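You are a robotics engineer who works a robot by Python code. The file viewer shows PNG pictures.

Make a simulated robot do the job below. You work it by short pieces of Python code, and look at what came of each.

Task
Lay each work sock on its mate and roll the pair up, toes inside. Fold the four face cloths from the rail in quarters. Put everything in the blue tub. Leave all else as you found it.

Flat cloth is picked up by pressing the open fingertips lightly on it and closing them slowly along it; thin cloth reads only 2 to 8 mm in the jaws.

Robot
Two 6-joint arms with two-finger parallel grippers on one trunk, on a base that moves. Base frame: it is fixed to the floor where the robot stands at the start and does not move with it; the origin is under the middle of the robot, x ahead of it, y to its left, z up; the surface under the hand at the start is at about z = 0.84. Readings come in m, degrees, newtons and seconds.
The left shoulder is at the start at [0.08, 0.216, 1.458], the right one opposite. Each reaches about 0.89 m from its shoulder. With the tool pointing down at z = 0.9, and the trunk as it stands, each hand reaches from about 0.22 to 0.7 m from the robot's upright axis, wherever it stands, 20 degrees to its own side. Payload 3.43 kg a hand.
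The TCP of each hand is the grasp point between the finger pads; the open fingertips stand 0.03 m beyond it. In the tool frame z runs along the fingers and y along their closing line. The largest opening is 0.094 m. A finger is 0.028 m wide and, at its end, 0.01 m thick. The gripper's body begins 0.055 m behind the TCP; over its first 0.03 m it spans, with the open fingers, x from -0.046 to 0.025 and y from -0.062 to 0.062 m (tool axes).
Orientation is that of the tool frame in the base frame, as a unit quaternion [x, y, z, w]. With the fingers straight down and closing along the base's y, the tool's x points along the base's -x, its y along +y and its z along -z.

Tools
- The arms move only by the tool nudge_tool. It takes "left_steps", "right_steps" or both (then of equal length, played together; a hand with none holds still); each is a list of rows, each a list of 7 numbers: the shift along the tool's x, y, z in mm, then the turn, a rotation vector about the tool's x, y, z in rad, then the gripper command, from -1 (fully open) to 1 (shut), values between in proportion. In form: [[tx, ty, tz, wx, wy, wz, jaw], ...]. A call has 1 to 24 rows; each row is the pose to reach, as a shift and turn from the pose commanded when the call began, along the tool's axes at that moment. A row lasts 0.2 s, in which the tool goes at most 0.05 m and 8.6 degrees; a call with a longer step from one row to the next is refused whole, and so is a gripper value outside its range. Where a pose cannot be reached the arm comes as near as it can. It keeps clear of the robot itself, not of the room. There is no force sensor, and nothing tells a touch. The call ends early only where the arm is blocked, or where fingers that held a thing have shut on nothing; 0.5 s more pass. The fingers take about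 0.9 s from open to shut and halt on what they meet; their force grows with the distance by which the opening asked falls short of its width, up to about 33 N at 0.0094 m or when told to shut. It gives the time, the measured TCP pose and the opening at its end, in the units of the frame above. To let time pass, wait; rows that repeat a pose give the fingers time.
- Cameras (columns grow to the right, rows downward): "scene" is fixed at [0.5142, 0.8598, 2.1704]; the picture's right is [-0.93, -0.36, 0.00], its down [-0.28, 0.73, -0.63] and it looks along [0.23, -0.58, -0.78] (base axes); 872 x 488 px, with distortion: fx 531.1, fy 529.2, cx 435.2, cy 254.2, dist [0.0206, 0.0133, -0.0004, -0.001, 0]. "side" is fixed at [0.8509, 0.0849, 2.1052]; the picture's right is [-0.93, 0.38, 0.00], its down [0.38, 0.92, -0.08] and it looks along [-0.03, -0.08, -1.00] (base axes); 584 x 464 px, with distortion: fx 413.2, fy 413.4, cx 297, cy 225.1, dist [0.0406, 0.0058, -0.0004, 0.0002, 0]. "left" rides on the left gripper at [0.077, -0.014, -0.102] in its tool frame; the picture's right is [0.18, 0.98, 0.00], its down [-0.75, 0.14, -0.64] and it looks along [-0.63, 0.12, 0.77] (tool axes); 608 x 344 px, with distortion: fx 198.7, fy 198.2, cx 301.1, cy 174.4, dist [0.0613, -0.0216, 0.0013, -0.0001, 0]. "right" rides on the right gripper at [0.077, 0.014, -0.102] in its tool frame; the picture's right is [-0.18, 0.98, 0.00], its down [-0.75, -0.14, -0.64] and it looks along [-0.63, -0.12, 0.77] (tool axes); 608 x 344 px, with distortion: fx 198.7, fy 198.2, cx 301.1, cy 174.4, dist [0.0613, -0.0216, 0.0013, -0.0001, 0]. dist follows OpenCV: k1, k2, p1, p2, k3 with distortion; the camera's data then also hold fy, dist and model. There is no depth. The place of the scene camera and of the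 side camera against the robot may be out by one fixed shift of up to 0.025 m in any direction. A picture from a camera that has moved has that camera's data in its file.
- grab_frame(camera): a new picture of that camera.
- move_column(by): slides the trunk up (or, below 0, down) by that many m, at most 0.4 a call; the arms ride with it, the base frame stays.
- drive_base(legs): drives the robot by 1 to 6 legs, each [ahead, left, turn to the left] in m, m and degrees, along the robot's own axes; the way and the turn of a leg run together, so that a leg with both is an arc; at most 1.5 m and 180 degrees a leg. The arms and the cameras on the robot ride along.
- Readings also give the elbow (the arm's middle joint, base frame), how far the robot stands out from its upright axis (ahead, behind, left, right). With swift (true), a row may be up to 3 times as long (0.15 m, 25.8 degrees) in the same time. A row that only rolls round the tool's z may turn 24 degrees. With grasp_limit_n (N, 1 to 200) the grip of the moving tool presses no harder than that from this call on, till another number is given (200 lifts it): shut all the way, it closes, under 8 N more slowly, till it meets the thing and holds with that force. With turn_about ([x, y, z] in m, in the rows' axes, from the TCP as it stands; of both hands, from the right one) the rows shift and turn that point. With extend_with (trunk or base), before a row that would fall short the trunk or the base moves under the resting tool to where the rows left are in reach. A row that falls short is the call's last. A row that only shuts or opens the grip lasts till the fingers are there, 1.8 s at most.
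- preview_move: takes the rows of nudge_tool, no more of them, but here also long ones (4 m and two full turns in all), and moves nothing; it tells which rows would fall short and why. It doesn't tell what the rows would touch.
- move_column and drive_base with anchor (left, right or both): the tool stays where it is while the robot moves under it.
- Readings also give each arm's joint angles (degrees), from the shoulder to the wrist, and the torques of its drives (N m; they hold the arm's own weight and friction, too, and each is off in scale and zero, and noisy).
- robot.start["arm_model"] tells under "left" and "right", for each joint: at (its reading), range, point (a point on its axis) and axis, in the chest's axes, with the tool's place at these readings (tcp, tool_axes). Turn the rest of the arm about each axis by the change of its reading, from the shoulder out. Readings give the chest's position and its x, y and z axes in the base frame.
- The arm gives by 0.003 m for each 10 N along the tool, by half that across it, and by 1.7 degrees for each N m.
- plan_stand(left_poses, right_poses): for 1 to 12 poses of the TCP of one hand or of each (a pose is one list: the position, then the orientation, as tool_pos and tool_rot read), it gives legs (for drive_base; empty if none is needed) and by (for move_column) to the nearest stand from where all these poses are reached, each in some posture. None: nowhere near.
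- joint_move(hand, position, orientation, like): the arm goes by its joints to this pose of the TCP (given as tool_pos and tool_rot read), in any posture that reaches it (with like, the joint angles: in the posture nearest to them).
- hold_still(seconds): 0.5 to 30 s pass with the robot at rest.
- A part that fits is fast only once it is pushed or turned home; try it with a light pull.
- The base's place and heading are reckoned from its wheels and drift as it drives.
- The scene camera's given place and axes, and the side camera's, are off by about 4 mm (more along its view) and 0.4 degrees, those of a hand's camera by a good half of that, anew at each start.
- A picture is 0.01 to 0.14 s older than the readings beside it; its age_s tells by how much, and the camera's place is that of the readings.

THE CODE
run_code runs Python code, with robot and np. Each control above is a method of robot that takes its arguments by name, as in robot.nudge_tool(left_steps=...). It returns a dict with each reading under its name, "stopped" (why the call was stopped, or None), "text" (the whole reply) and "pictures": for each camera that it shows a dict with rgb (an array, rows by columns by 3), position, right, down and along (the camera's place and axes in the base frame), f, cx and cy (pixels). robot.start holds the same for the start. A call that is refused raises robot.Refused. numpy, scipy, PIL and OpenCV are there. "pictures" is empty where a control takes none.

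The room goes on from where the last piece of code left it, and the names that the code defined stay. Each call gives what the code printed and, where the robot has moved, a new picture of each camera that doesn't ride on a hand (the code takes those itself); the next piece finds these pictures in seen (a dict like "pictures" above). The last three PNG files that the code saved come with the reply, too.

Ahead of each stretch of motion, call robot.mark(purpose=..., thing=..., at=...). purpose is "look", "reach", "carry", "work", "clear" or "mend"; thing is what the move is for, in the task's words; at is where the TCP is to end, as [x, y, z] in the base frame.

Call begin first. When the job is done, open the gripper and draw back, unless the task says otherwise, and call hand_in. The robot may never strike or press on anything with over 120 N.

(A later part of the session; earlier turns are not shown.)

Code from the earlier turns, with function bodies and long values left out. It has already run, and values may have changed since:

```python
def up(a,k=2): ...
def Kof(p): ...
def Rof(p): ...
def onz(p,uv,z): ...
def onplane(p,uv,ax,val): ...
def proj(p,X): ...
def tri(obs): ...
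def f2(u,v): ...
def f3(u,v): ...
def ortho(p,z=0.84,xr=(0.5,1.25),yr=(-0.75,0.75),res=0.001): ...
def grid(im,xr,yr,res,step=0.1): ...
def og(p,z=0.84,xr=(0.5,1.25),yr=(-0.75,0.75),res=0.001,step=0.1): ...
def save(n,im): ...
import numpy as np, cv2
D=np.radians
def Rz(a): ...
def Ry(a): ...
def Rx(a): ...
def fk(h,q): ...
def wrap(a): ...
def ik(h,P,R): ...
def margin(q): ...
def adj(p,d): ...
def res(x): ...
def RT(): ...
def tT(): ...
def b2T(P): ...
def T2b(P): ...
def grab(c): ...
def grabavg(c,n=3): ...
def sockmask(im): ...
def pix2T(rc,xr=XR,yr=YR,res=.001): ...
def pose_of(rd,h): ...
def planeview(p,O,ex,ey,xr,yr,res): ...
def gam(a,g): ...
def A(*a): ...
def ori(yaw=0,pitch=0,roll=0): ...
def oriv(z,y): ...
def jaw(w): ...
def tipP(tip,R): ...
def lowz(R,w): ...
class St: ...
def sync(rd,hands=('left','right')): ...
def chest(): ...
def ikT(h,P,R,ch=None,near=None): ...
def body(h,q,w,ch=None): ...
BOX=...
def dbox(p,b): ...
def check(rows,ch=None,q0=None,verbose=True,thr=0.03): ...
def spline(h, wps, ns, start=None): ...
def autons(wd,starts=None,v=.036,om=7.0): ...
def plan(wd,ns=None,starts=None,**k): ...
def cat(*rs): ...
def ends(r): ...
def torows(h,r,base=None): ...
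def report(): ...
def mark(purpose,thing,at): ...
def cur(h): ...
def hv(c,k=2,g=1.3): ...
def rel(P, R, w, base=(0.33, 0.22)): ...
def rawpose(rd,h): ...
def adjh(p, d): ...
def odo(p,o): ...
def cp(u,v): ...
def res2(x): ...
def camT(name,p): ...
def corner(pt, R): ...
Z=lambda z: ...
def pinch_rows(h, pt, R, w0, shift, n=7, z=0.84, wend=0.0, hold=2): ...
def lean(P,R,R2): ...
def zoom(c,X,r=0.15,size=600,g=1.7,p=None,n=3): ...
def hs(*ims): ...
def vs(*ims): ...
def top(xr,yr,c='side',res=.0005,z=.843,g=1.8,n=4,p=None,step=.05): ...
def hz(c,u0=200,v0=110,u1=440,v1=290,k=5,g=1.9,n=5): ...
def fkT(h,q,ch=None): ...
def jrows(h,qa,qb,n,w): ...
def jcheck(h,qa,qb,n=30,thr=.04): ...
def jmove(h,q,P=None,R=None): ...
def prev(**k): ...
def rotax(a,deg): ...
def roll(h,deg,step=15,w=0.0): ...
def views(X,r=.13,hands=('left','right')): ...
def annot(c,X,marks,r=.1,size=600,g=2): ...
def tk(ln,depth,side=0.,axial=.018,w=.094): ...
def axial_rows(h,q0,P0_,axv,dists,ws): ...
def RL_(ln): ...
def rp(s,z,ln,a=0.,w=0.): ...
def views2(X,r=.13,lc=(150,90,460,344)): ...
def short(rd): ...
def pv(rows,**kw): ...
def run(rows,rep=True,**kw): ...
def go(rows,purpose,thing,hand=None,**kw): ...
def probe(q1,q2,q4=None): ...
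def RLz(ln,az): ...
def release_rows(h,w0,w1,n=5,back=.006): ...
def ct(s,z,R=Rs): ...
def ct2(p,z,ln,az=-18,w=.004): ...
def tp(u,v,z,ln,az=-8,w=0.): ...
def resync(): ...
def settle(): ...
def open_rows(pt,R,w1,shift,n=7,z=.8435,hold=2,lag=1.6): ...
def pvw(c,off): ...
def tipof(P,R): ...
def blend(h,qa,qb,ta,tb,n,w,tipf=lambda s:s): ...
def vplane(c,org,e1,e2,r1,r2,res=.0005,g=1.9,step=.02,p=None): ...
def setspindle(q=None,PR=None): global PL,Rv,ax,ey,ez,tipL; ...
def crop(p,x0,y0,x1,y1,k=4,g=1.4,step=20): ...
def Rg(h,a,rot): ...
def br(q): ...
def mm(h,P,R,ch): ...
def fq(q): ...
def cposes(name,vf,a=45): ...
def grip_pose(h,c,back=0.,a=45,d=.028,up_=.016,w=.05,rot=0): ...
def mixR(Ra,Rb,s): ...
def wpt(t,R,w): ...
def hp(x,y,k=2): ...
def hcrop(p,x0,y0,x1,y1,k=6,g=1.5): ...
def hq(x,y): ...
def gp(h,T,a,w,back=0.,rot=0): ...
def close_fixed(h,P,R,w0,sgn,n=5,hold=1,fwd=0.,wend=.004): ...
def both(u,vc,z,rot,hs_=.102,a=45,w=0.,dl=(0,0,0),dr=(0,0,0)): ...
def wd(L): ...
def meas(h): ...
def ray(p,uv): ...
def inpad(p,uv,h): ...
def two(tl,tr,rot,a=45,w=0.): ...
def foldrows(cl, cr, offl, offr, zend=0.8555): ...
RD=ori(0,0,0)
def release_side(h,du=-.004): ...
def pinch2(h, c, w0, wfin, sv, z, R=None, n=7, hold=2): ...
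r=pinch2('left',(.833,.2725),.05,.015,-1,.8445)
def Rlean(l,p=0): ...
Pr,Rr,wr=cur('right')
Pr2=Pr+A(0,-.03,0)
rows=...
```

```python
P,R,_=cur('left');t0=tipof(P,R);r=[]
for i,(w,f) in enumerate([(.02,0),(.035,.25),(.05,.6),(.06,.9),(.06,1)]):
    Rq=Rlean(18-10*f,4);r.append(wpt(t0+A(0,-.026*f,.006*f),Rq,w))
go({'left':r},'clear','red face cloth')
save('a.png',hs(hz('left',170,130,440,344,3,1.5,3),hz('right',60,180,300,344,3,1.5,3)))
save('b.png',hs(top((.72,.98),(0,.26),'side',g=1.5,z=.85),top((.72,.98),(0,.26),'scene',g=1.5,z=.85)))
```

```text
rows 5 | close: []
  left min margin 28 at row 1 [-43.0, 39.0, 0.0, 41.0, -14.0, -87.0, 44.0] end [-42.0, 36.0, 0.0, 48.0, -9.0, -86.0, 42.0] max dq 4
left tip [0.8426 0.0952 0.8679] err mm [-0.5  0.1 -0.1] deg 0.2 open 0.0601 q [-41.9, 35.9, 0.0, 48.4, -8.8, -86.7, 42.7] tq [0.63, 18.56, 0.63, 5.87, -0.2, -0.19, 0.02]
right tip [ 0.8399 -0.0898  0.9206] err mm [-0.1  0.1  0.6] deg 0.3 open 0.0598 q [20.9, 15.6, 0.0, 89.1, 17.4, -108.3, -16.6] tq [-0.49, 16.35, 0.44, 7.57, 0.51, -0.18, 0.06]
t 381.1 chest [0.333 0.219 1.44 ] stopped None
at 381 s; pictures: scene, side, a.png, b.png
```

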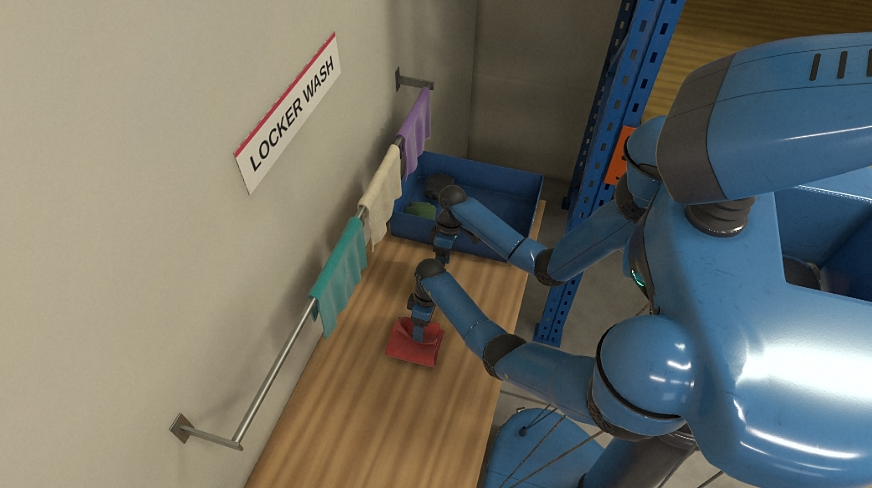

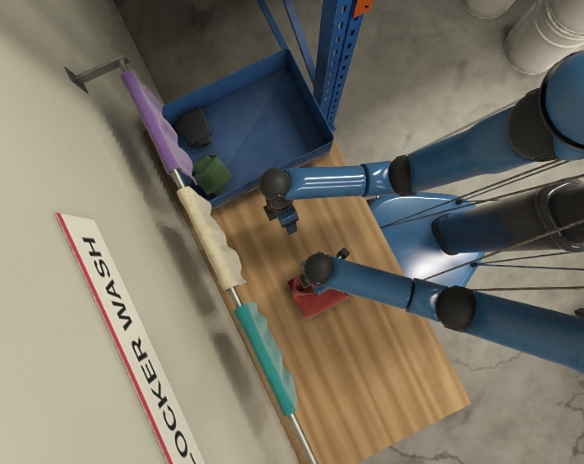

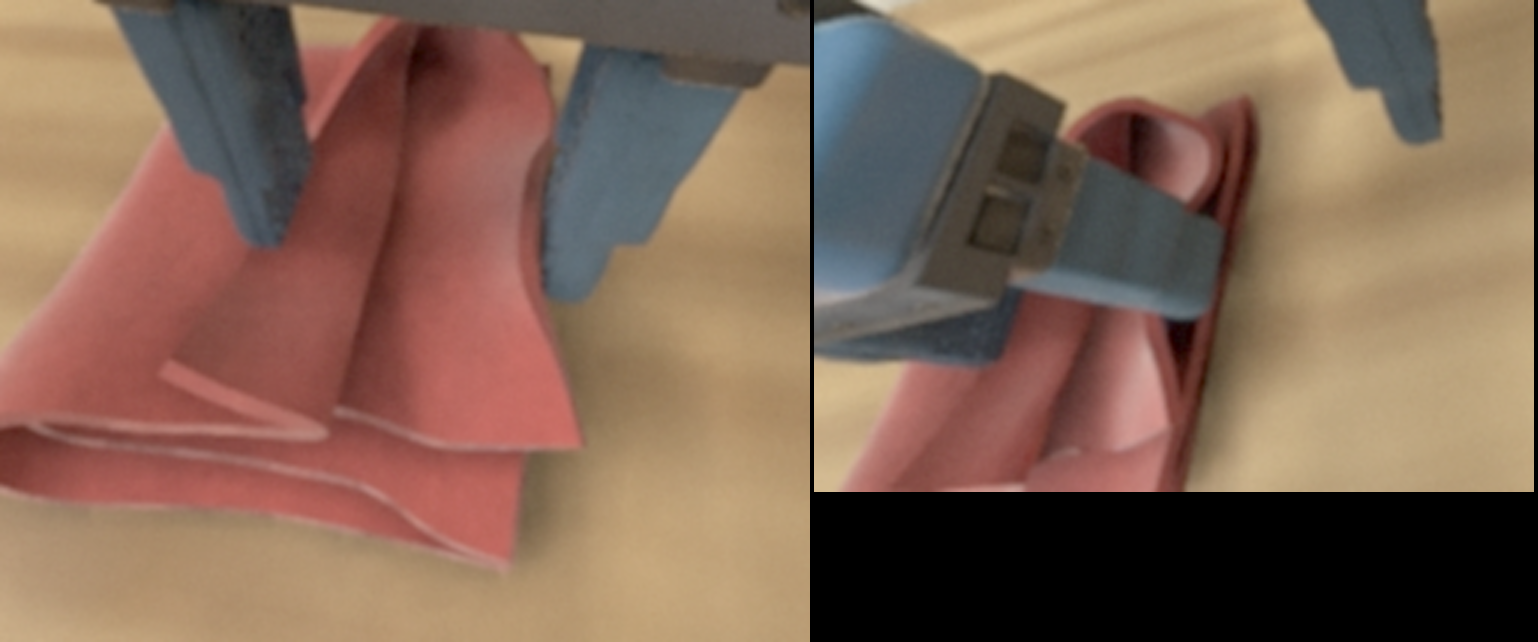

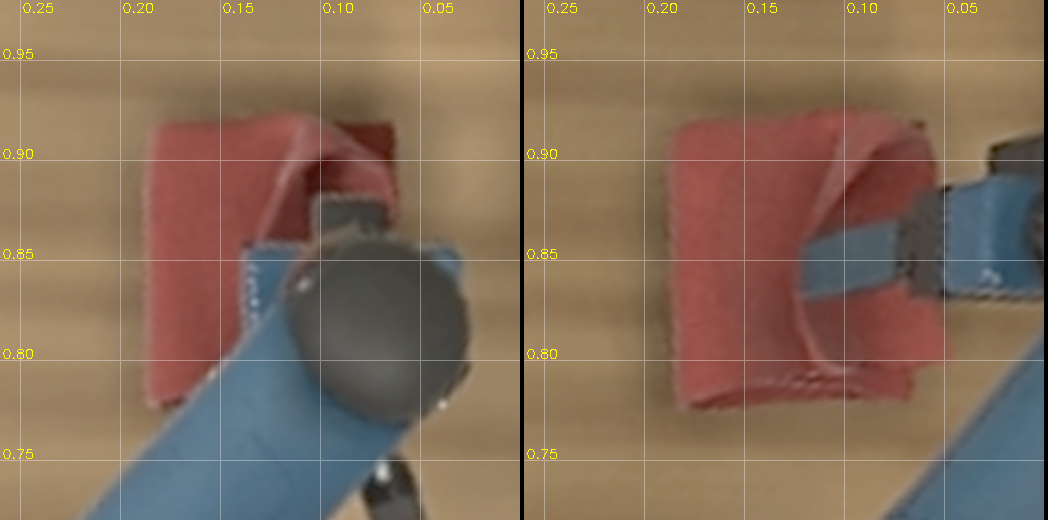

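```python
rows=plan({'left':[wpt((.845,.072,.867),Rlean(4,5),.056),wpt((.845,.048,.868),Rlean(0,6),.04),wpt((.845,.05,.895),Rlean(-3,10),.04),wpt((.85,.13,.95),Rlean(-10,20),.045)]},ns=[3,3,2,3])
go(rows,'work','red face cloth')
save('a.png',hs(hv('left',1),hv('right',1)))
save('b.png',hs(top((.72,.98),(0,.26),'side',g=1.5,z=.85),top((.72,.98),(0,.26),'scene',g=1.5,z=.85),top((.72,.98),(0,.26),'left',g=1.5,z=.85)))
```

```text
rows 11 | close: []
  left min margin 28 at row 10 [-37.0, 15.0, 0.0, 93.0, -4.0, -87.0, 38.0] end [-37.0, 15.0, 0.0, 93.0, -4.0, -87.0, 38.0] max dq 11
left tip [0.85   0.1297 0.9494] err mm [-0.  -0.3 -0.6] deg 0.2 open 0.0451 q [-36.7, 15.3, 0.0, 93.4, -4.5, -86.8, 38.1] tq [0.51, 14.94, 0.59, 6.72, -0.17, 0.18, 0.13]
right tip [ 0.84   -0.0901  0.9205] err mm [-0.  -0.2  0.5] deg 0.3 open 0.0598 q [20.9, 15.6, 0.0, 89.1, 17.4, -108.3, -16.6] tq [-0.16, 16.27, 0.73, 7.69, 0.57, -0.21, 0.12]
t 384.3 chest [0.334 0.218 1.44 ] stopped None
at 384 s; pictures: scene, side, a.png, b.png
```

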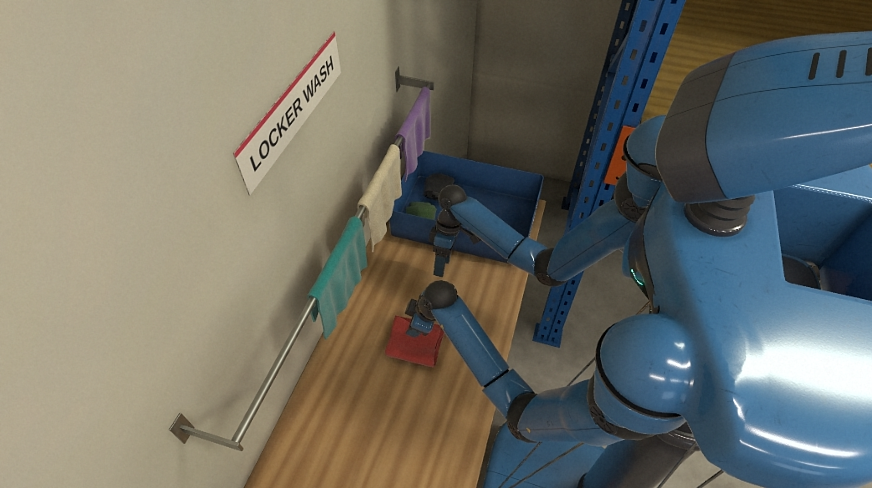

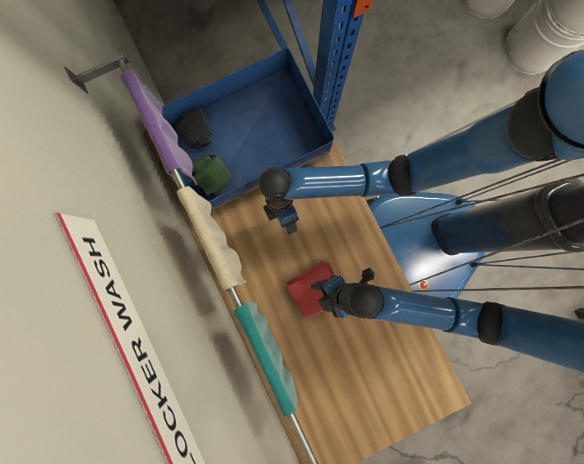

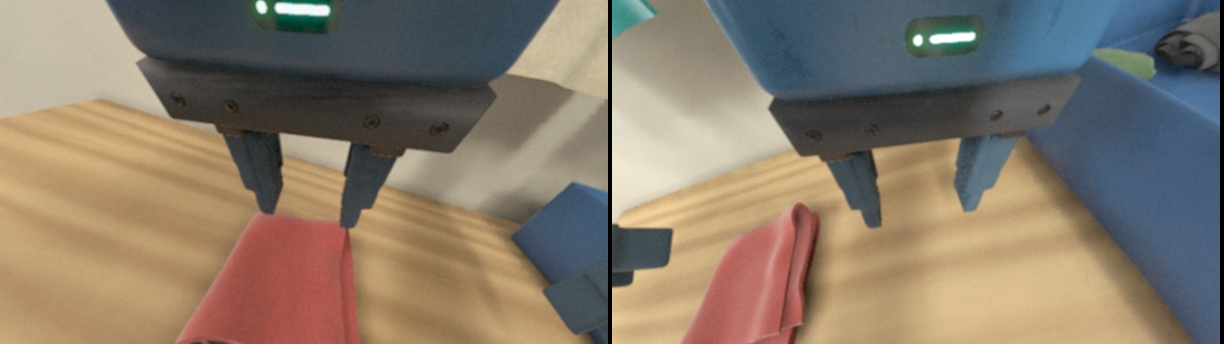

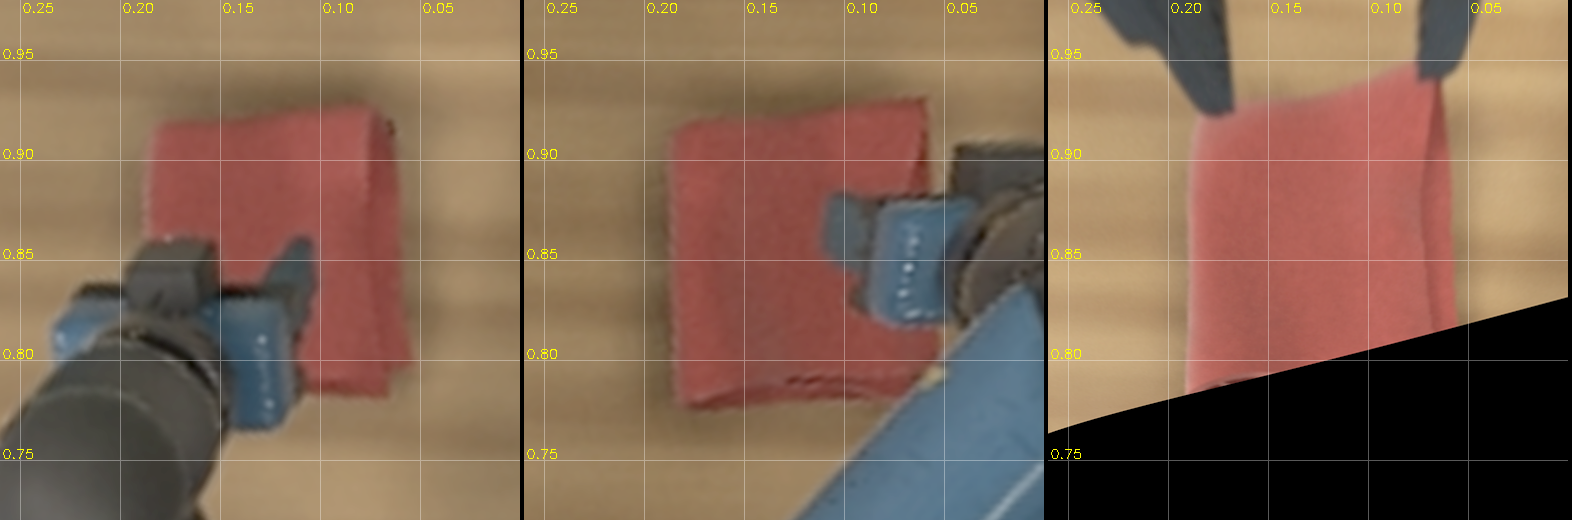

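```python
gl=gp('left',(1.004,.272,1.086),50,.055,.085)
Rl=cur('left')[1];Rr=cur('right')[1]
rows=plan({'left':[wpt((.87,.25,1.01),mixR(Rl,gl[1],.45),.05),wpt((.915,.325,1.07),mixR(Rl,gl[1],.9),.055),gl,gl],
           'right':[wpt((.842,-.02,.92),mixR(Rr,RD,.5),.062),wpt((.845,.10,.905),RD,.066),wpt((.846,.1185,.875),RD,.066),wpt((.846,.1185,.852),RD,.066)]},ns=[5,5,3,3])
go(rows,'reach','red face cloth',hand='right')
save('a.png',hs(hv('left',1),hv('right',1)))
save('b.png',hz('right',170,130,440,344,4,1.5,3))
```

```text
rows 16 | close: [(('right', 'table', 'tip'), 0.012, 'tip', 15)]
  left min margin 31 at row 4 [-14.0, -6.0, 0.0, 116.0, 18.0, -59.0, -5.0] end [12.0, 6.0, 0.0, 91.0, 86.0, -62.0, -82.0] max dq 14
  right min margin 7 at row 0 [19.0, 15.0, 0.0, 90.0, 16.0, -108.0, -15.0] end [-15.0, 15.0, 0.0, 79.0, -0.0, -94.0, 15.0] max dq 5
left tip [0.9482 0.3368 1.0863] err mm [-1.1 -0.3  0.4] deg 0.2 open 0.0563 q [12.3, 5.7, 0.0, 91.6, 86.0, -62.4, -81.8] tq [0.58, 11.33, 0.24, 6.98, 0.97, -0.06, 0.17]
right tip [0.8459 0.1188 0.8552] err mm [-0.1  0.2  3.2] deg 0.4 open 0.0658 q [-15.0, 14.9, 0.0, 80.1, 0.3, -94.8, 14.9] tq [-0.06, 13.8, 0.78, 6.32, 0.16, 0.1, 0.05]
t 387.9 chest [0.333 0.219 1.44 ] stopped None
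at 388 s; pictures: scene, side, a.png, b.png
```

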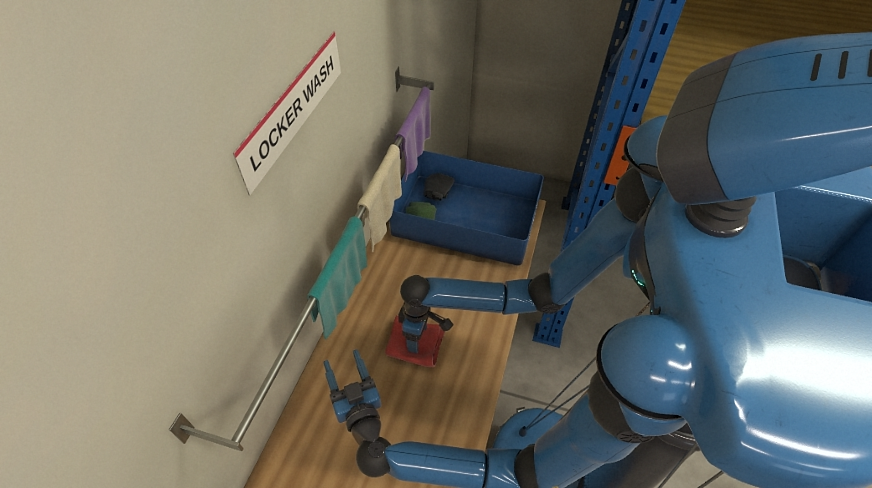

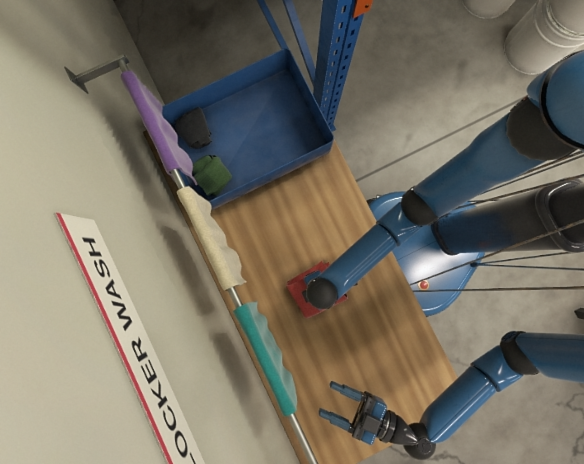

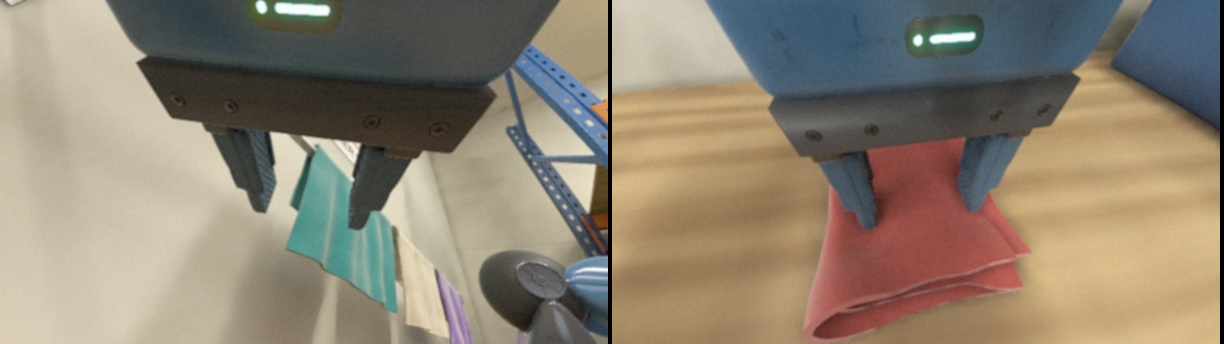

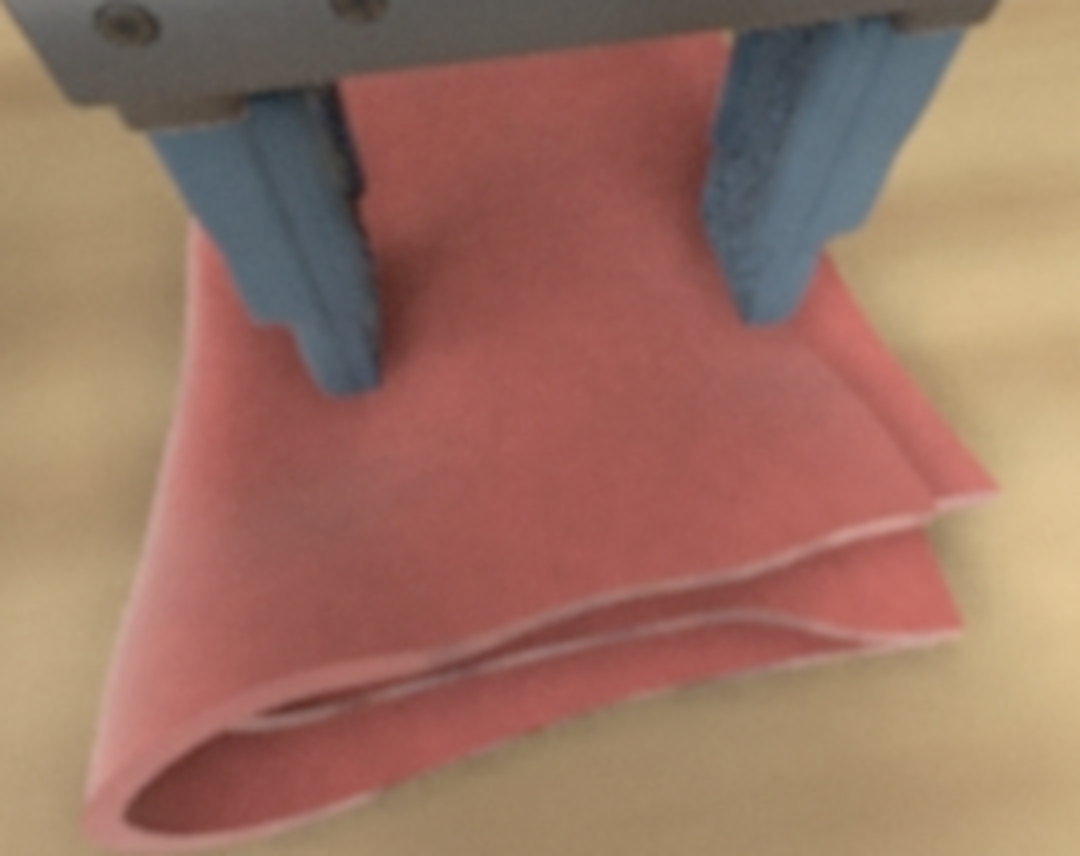

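```python
r=pinch2('right',(.846,.1185),.066,.02,0,.8525,n=8)
mark('work','red face cloth',r[-1][0]);run({'right':r})
save('b.png',hs(hz('right',170,130,440,344,3,1.5,3),zoom('scene',A(.85,.12,.86),.12,640,1.6,n=2)))
```

```text
left tip [0.9483 0.337  1.0862] err mm [-1.1 -0.1  0.3] deg 0.2 open 0.0563 q [12.3, 5.7, 0.0, 91.6, 86.0, -62.4, -81.8] tq [0.65, 11.71, 0.55, 6.54, 0.97, -0.07, 0.12]
right tip [0.8465 0.119  0.8561] err mm [0.4 0.4 3.6] deg 0.3 open 0.0165 q [-15.1, 14.9, 0.0, 80.2, 0.1, -94.9, 15.0] tq [0.14, 13.53, 0.68, 5.56, -0.22, -0.05, 0.09]
t 391.7 chest [0.333 0.219 1.44 ] stopped None
at 392 s; pictures: scene, side, b.png
```

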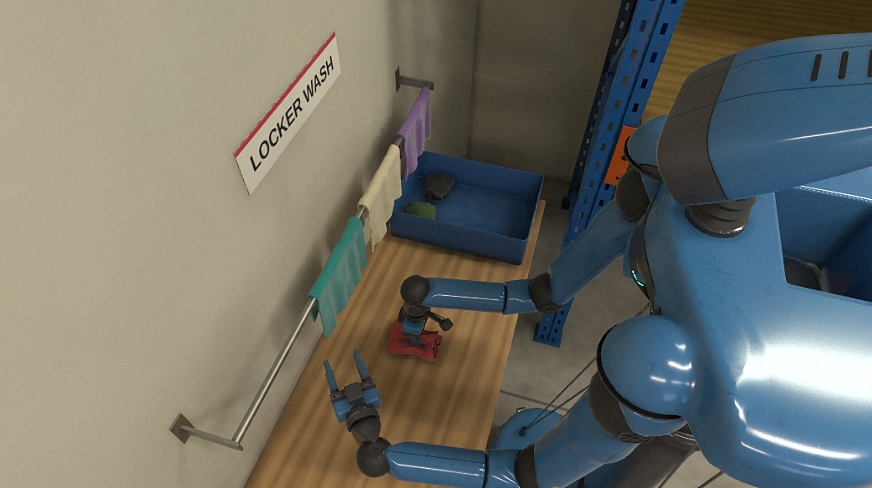

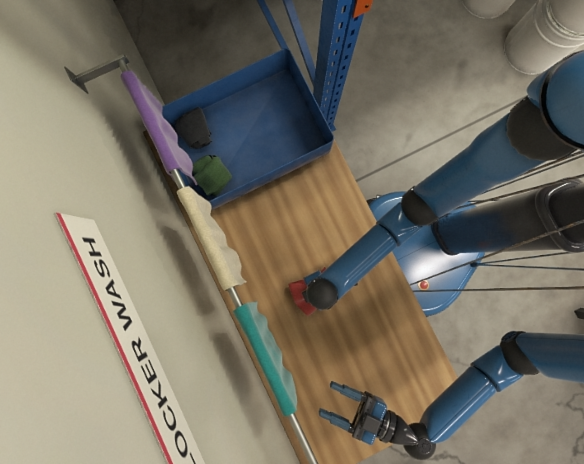

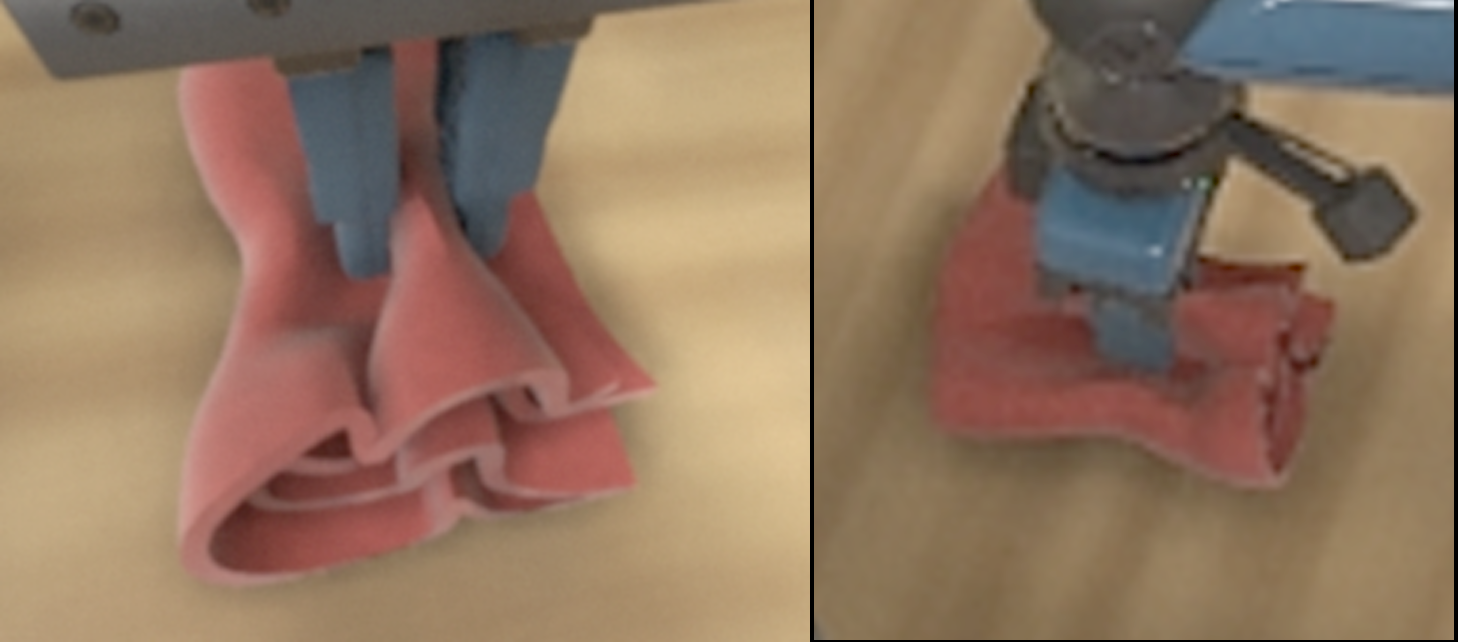

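```python
def Rrad(az,l): return rotax(A(np.sin(D(az)),-np.cos(D(az)),0),l)@RD
print(Rrad(-30,20)[:,2])
rows=plan({'right':[wpt((.845,.112,.885),RD,0),wpt((.835,.05,.96),Rrad(0,10),0)]},ns=[3,3])
go(rows,'carry','red face cloth')
save('b.png',hs(hz('right',170,130,440,344,3,1.5,3),zoom('scene',A(.835,.05,.95),.12,640,1.6,n=2)))
```

```text
[ 0.2962 -0.171  -0.9397]
rows 6 | close: []
  right min margin 9 at row 5 [-7.0, 7.0, 0.0, 109.0, -1.0, -106.0, 7.0] end [-7.0, 7.0, 0.0, 109.0, -1.0, -106.0, 7.0] max dq 8
left tip [0.9491 0.3369 1.0859] err mm [-0.2 -0.2  0. ] deg 0.3 open 0.0563 q [12.3, 5.7, 0.0, 91.6, 85.9, -62.4, -81.8] tq [0.43, 11.5, 0.7, 7.24, 0.95, 0.03, 0.08]
right tip [0.8348 0.0498 0.9608] err mm [-0.3 -0.2  0.8] deg 0.2 open 0.0158 q [-7.1, 7.1, 0.0, 109.1, -1.1, -106.1, 6.6] tq [-0.51, 13.93, 0.35, 7.97, 0.11, 0.16, 0.1]
t 393.5 chest [0.334 0.219 1.44 ] stopped None
at 394 s; pictures: scene, side, b.png
```

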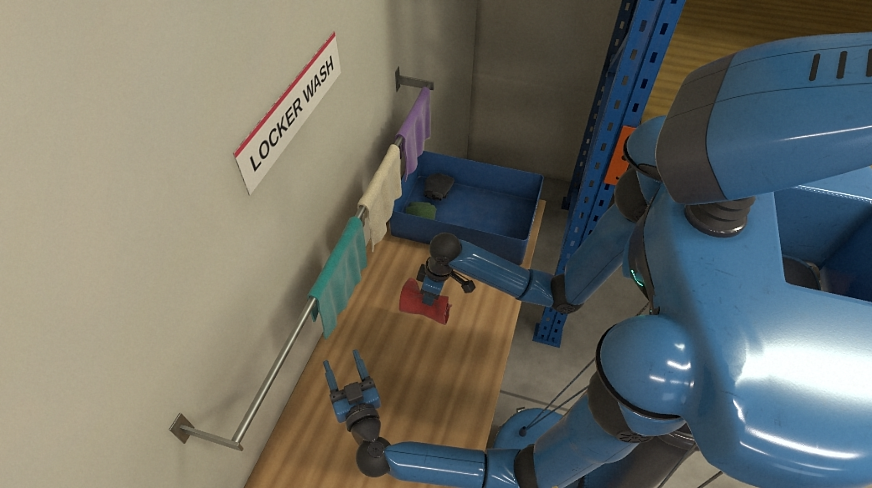

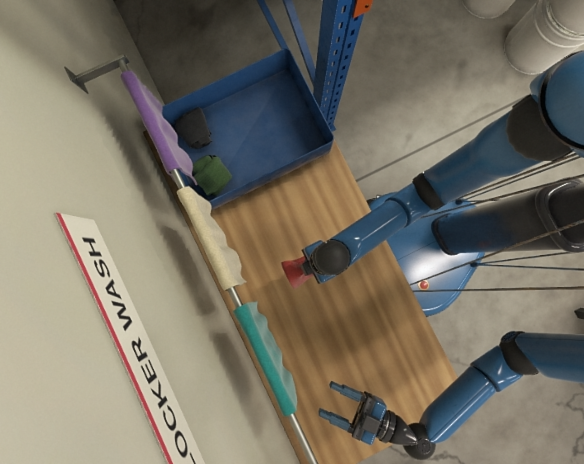

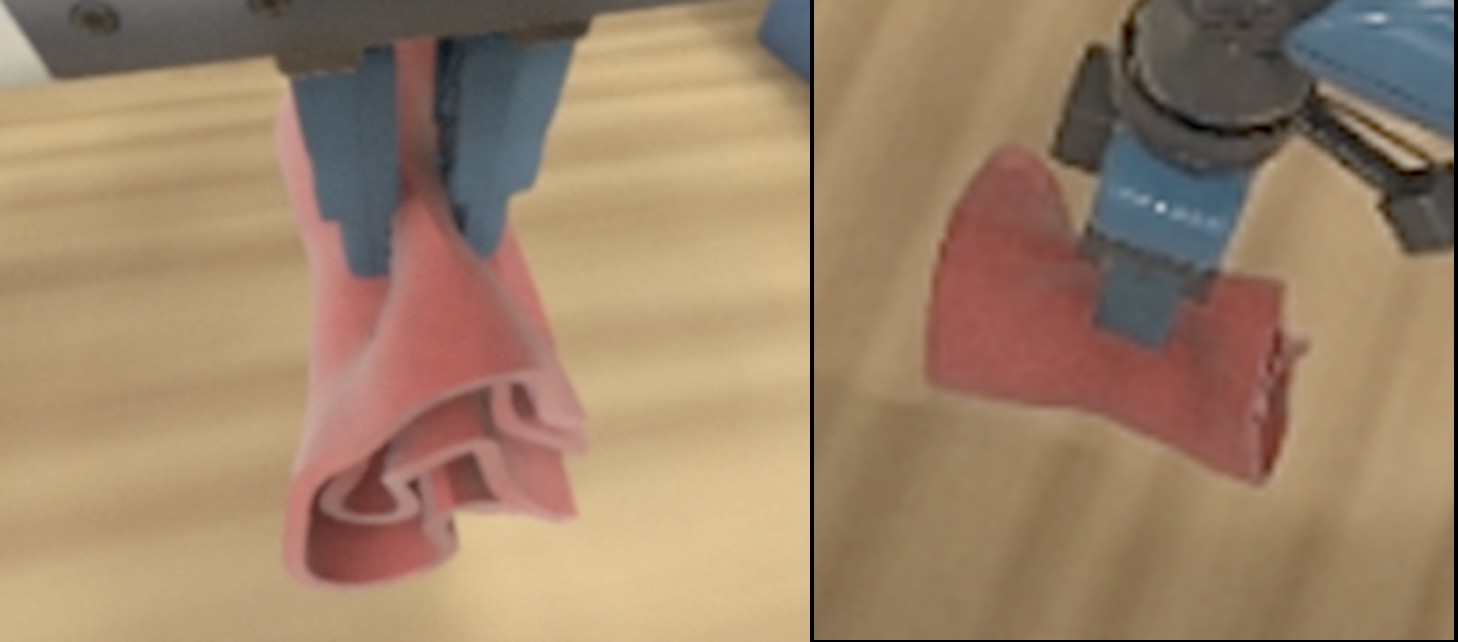

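```python
save('a.png',hs(top((.58,1.08),(-.58,-.2),'side',g=1.9,z=.843,res=.0006),top((.58,1.08),(-.58,-.2),'side',g=1.9,z=.96,res=.0006)))
print(BOX)
```

```text
{'table': ((0.592, -0.55, 0.8), (1.11, 0.613, 0.84)), 'wall': ((1.112, -2, 0), (2, 2, 3)), 'rail': ((0.997, -0.55, 1.205), (1.027, 0.6, 1.235)), 'brR': ((0.99, -0.55, 1.2), (1.11, -0.52, 1.25)), 'brL': ((0.99, 0.585, 1.2), (1.11, 0.615, 1.25)), 'tubL': ((0.612, -0.243, 0.84), (1.065, -0.233, 0.965)), 'tubR': ((0.612, -0.535, 0.84), (1.065, -0.525, 0.965)), 'tubN': ((0.612, -0.535, 0.84), (0.622, -0.233, 0.965)), 'tubF': ((1.055, -0.535, 0.84), (1.065, -0.233, 0.965)), 'rack': ((-1.5, -1.5, 0), (0.5, -0.485, 2.5))}
at 394 s; pictures: a.png
```

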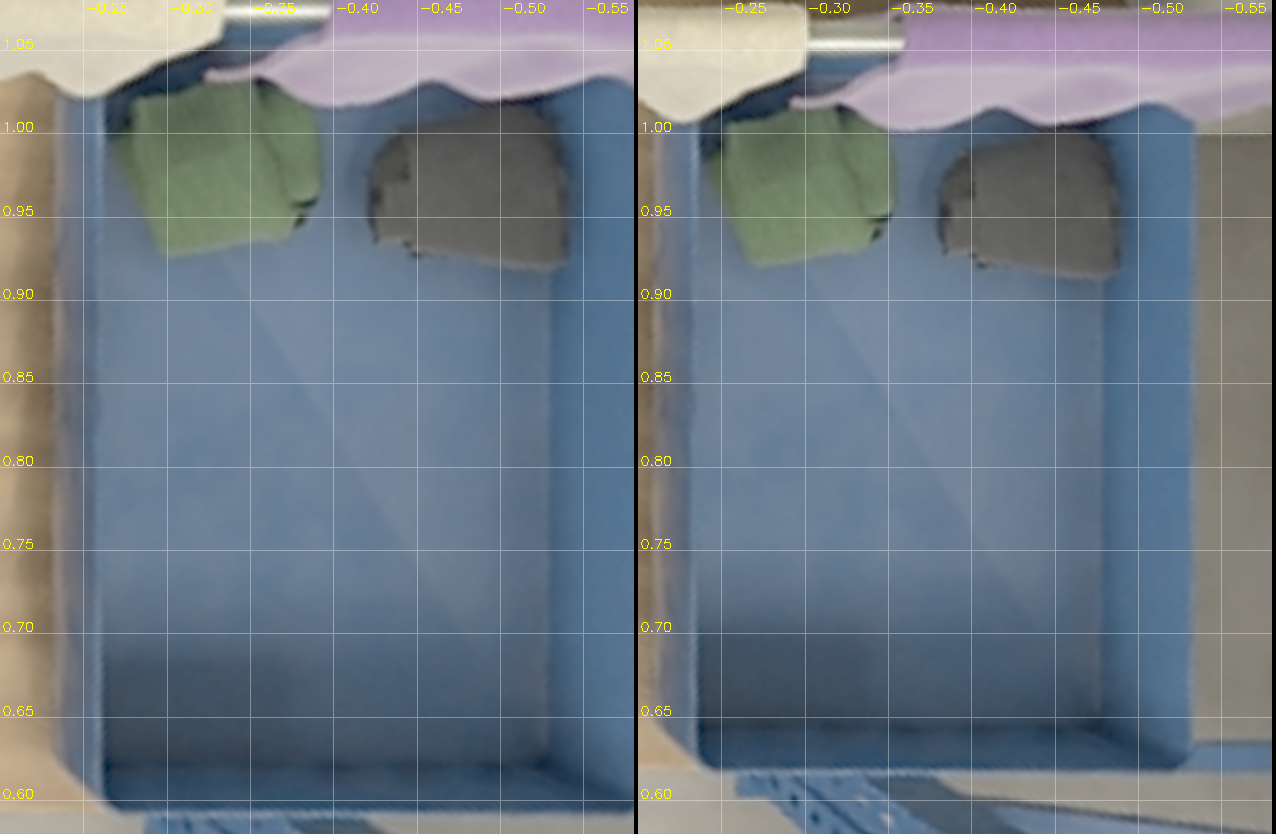

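```python
rows=plan({'right':[wpt((.81,-.10,1.022),Rrad(-15,20),0),wpt((.765,-.29,1.025),Rrad(-42,18),0),wpt((.715,-.425,.98),Rrad(-58,7),0),wpt((.70,-.452,.905),RD,0),wpt((.70,-.452,.8565),RD,0)]},ns=[4,5,4,3,4])
go(rows,'carry','red face cloth')
save('b.png',hs(hz('right',170,130,440,344,3,1.8,3),zoom('scene',A(.70,-.45,.88),.12,640,2,n=2)))
```

```text
rows 20 | close: [(('right', 'tubR', 'arm'), 0.011, 'body', 18), (('right', 'tubN', 'arm'), 0.007, 'cam', 19)]
  right min margin 6 at row 1 [3.0, 5.0, 0.0, 119.0, -2.0, -109.0, -4.0] end [58.0, 32.0, 0.0, 53.0, 0.0, -85.0, -58.0] max dq 8
left tip [0.9475 0.3391 1.0862] err mm [-1.8  2.   0.2] deg 0.1 open 0.0563 q [12.3, 5.7, 0.0, 91.5, 86.0, -62.4, -81.9] tq [0.59, 11.58, 0.8, 6.84, 1.04, -0.11, 0.16]
right tip [ 0.7006 -0.4522  0.8651] err mm [0.4 0.  8.6] deg 0.5 open 0.0151 q [57.6, 32.3, 0.0, 54.4, 0.1, -86.4, -57.8] tq [-0.38, 13.6, 0.4, 2.66, 0.02, 0.21, 0.01]
t 398.0 chest [0.332 0.222 1.44 ] stopped None
at 398 s; pictures: scene, side, b.png
```

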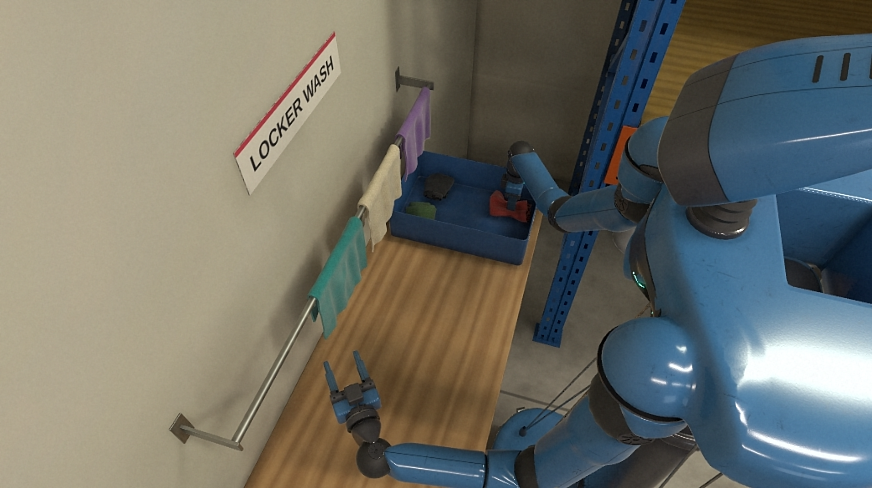

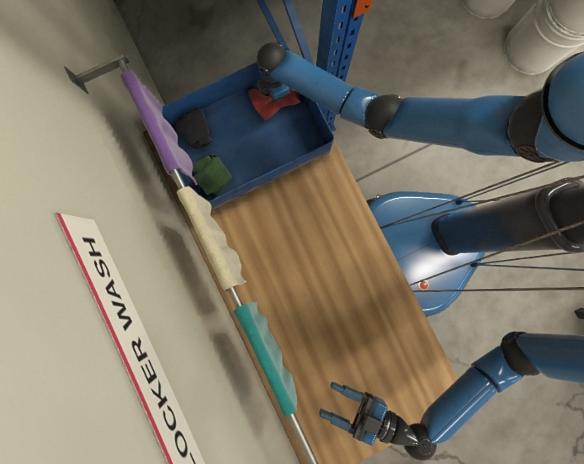

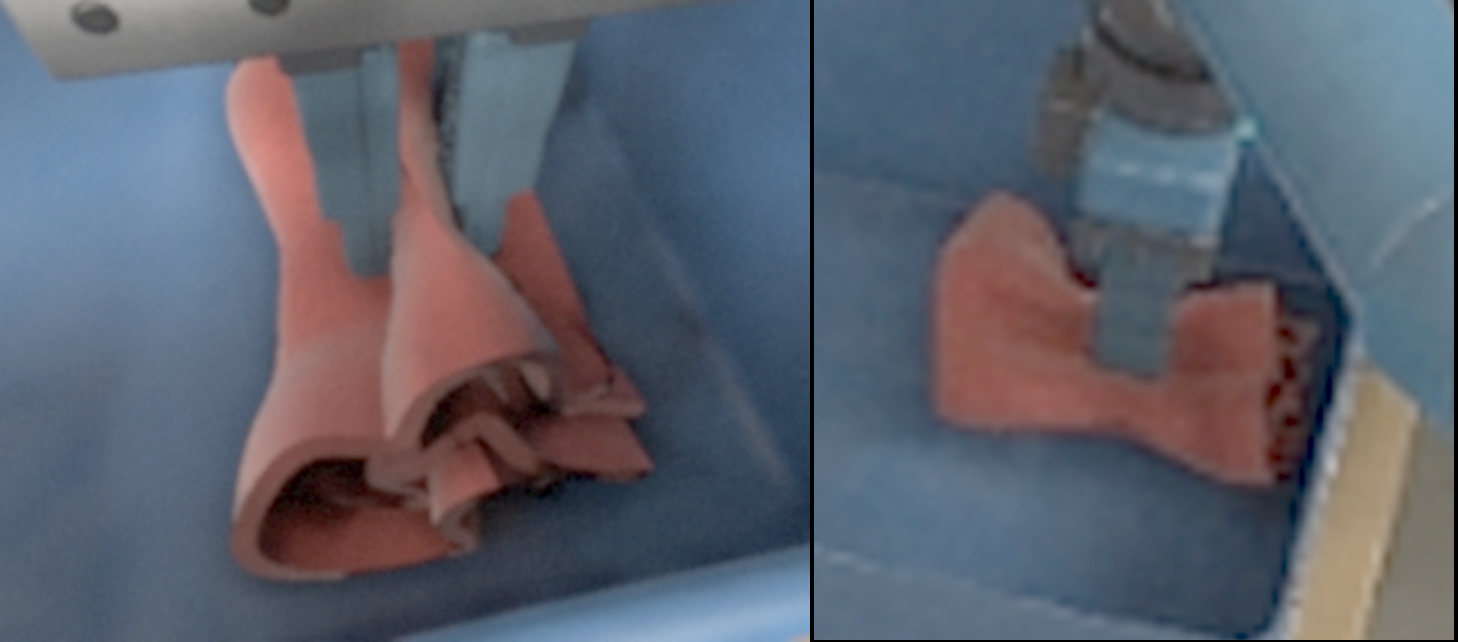

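```python
r=[wpt((.70,-.452,z),RD,w) for z,w in [(.860,.016),(.860,.024),(.860,.032),(.8595,.04),(.859,.048),(.8585,.056),(.858,.063),(.858,.069),(.858,.069)]]
mark('clear','red face cloth',r[-1][0]);run({'right':r})
save('b.png',hs(hz('right',170,130,440,344,3,1.8,3),zoom('scene',A(.70,-.45,.88),.12,640,2,n=2)))
```

```text
left tip [0.9485 0.3373 1.0861] err mm [-0.9  0.1  0.2] deg 0.2 open 0.0563 q [12.3, 5.7, 0.0, 91.6, 86.0, -62.4, -81.8] tq [0.64, 11.45, 0.52, 7.12, 1.01, -0.03, 0.07]
right tip [ 0.7009 -0.4522  0.8595] err mm [ 0.7 -0.2  1.5] deg 0.3 open 0.0685 q [57.6, 32.2, 0.0, 53.8, 0.2, -85.8, -57.7] tq [0.03, 20.19, 1.22, 6.36, 0.1, 0.22, 0.12]
t 400.6 chest [0.333 0.22  1.44 ] stopped None
at 401 s; pictures: scene, side, b.png
```

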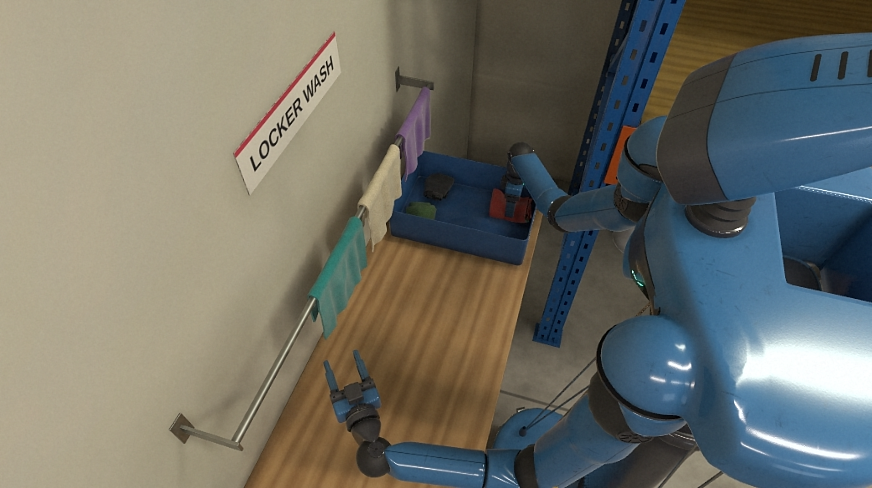

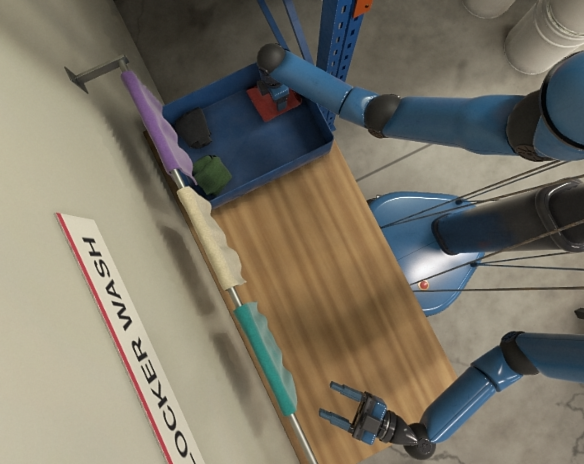

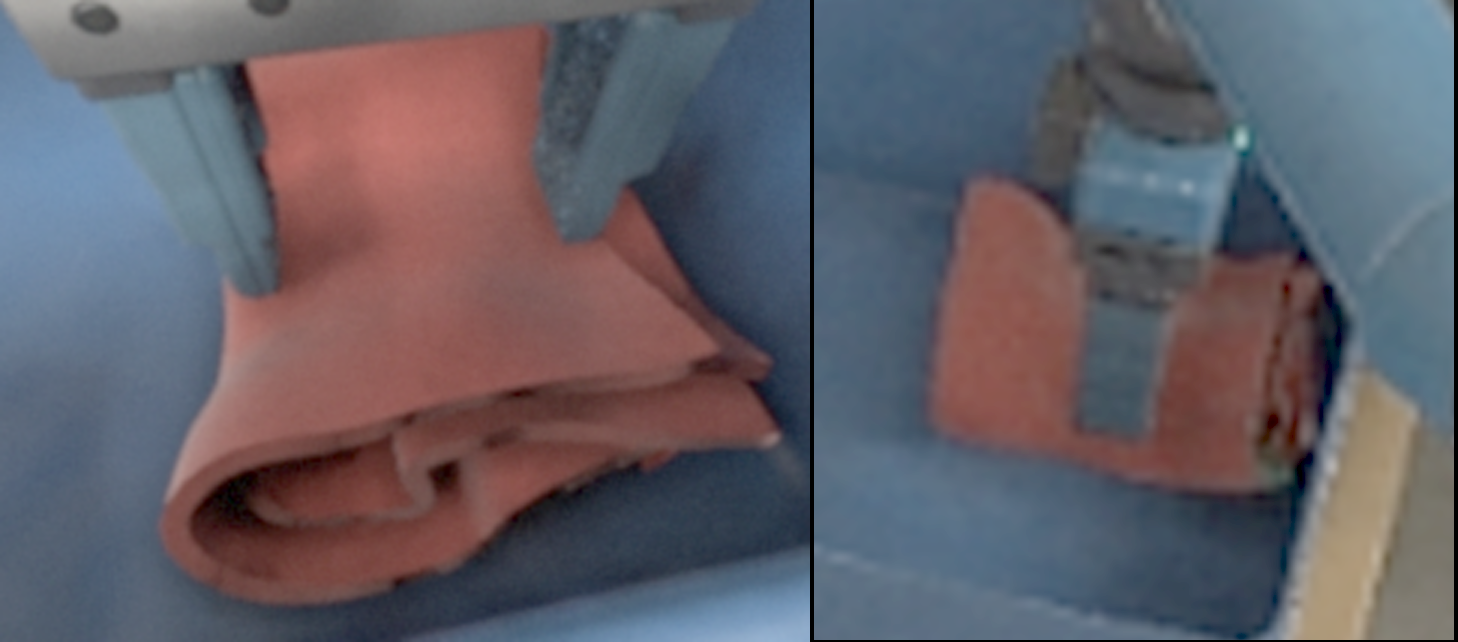

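```python
rows=plan({'right':[wpt((.70,-.452,.885),RD,.069),wpt((.72,-.43,.96),Rrad(-58,8),.065)]},ns=[2,3])
go(rows,'clear','red face cloth')
save('b.png',hs(hz('right',200,170,400,344,4,1.8,3),zoom('scene',A(.70,-.45,.87),.11,696,2,n=3)))
save('a.png',hs(top((.60,.84),(-.56,-.32),'side',g=1.9,z=.855,res=.0004),top((.60,.84),(-.56,-.32),'right',g=1.9,z=.855,res=.0004)))
```

```text
rows 5 | close: [(('right', 'tubR', 'arm'), 0.011, 'body', 0)]
  right min margin 15 at row 4 [54.0, 25.0, 0.0, 83.0, -0.0, -100.0, -55.0] end [54.0, 25.0, 0.0, 83.0, -0.0, -100.0, -55.0] max dq 8
left tip [0.9489 0.3364 1.086 ] err mm [-0.5 -0.8  0.1] deg 0.2 open 0.0563 q [12.3, 5.7, 0.0, 91.6, 85.9, -62.4, -81.8] tq [0.64, 11.24, 0.55, 7.17, 0.97, -0.01, 0.14]
right tip [ 0.7198 -0.4301  0.9594] err mm [-0.2 -0.1 -0.6] deg 0.1 open 0.066 q [54.3, 24.8, 0.0, 83.8, -0.5, -100.7, -54.5] tq [0.03, 20.46, 0.9, 7.67, 0.13, 0.08, 0.03]
t 402.2 chest [0.334 0.218 1.44 ] stopped None
at 402 s; pictures: scene, side, b.png, a.png
```

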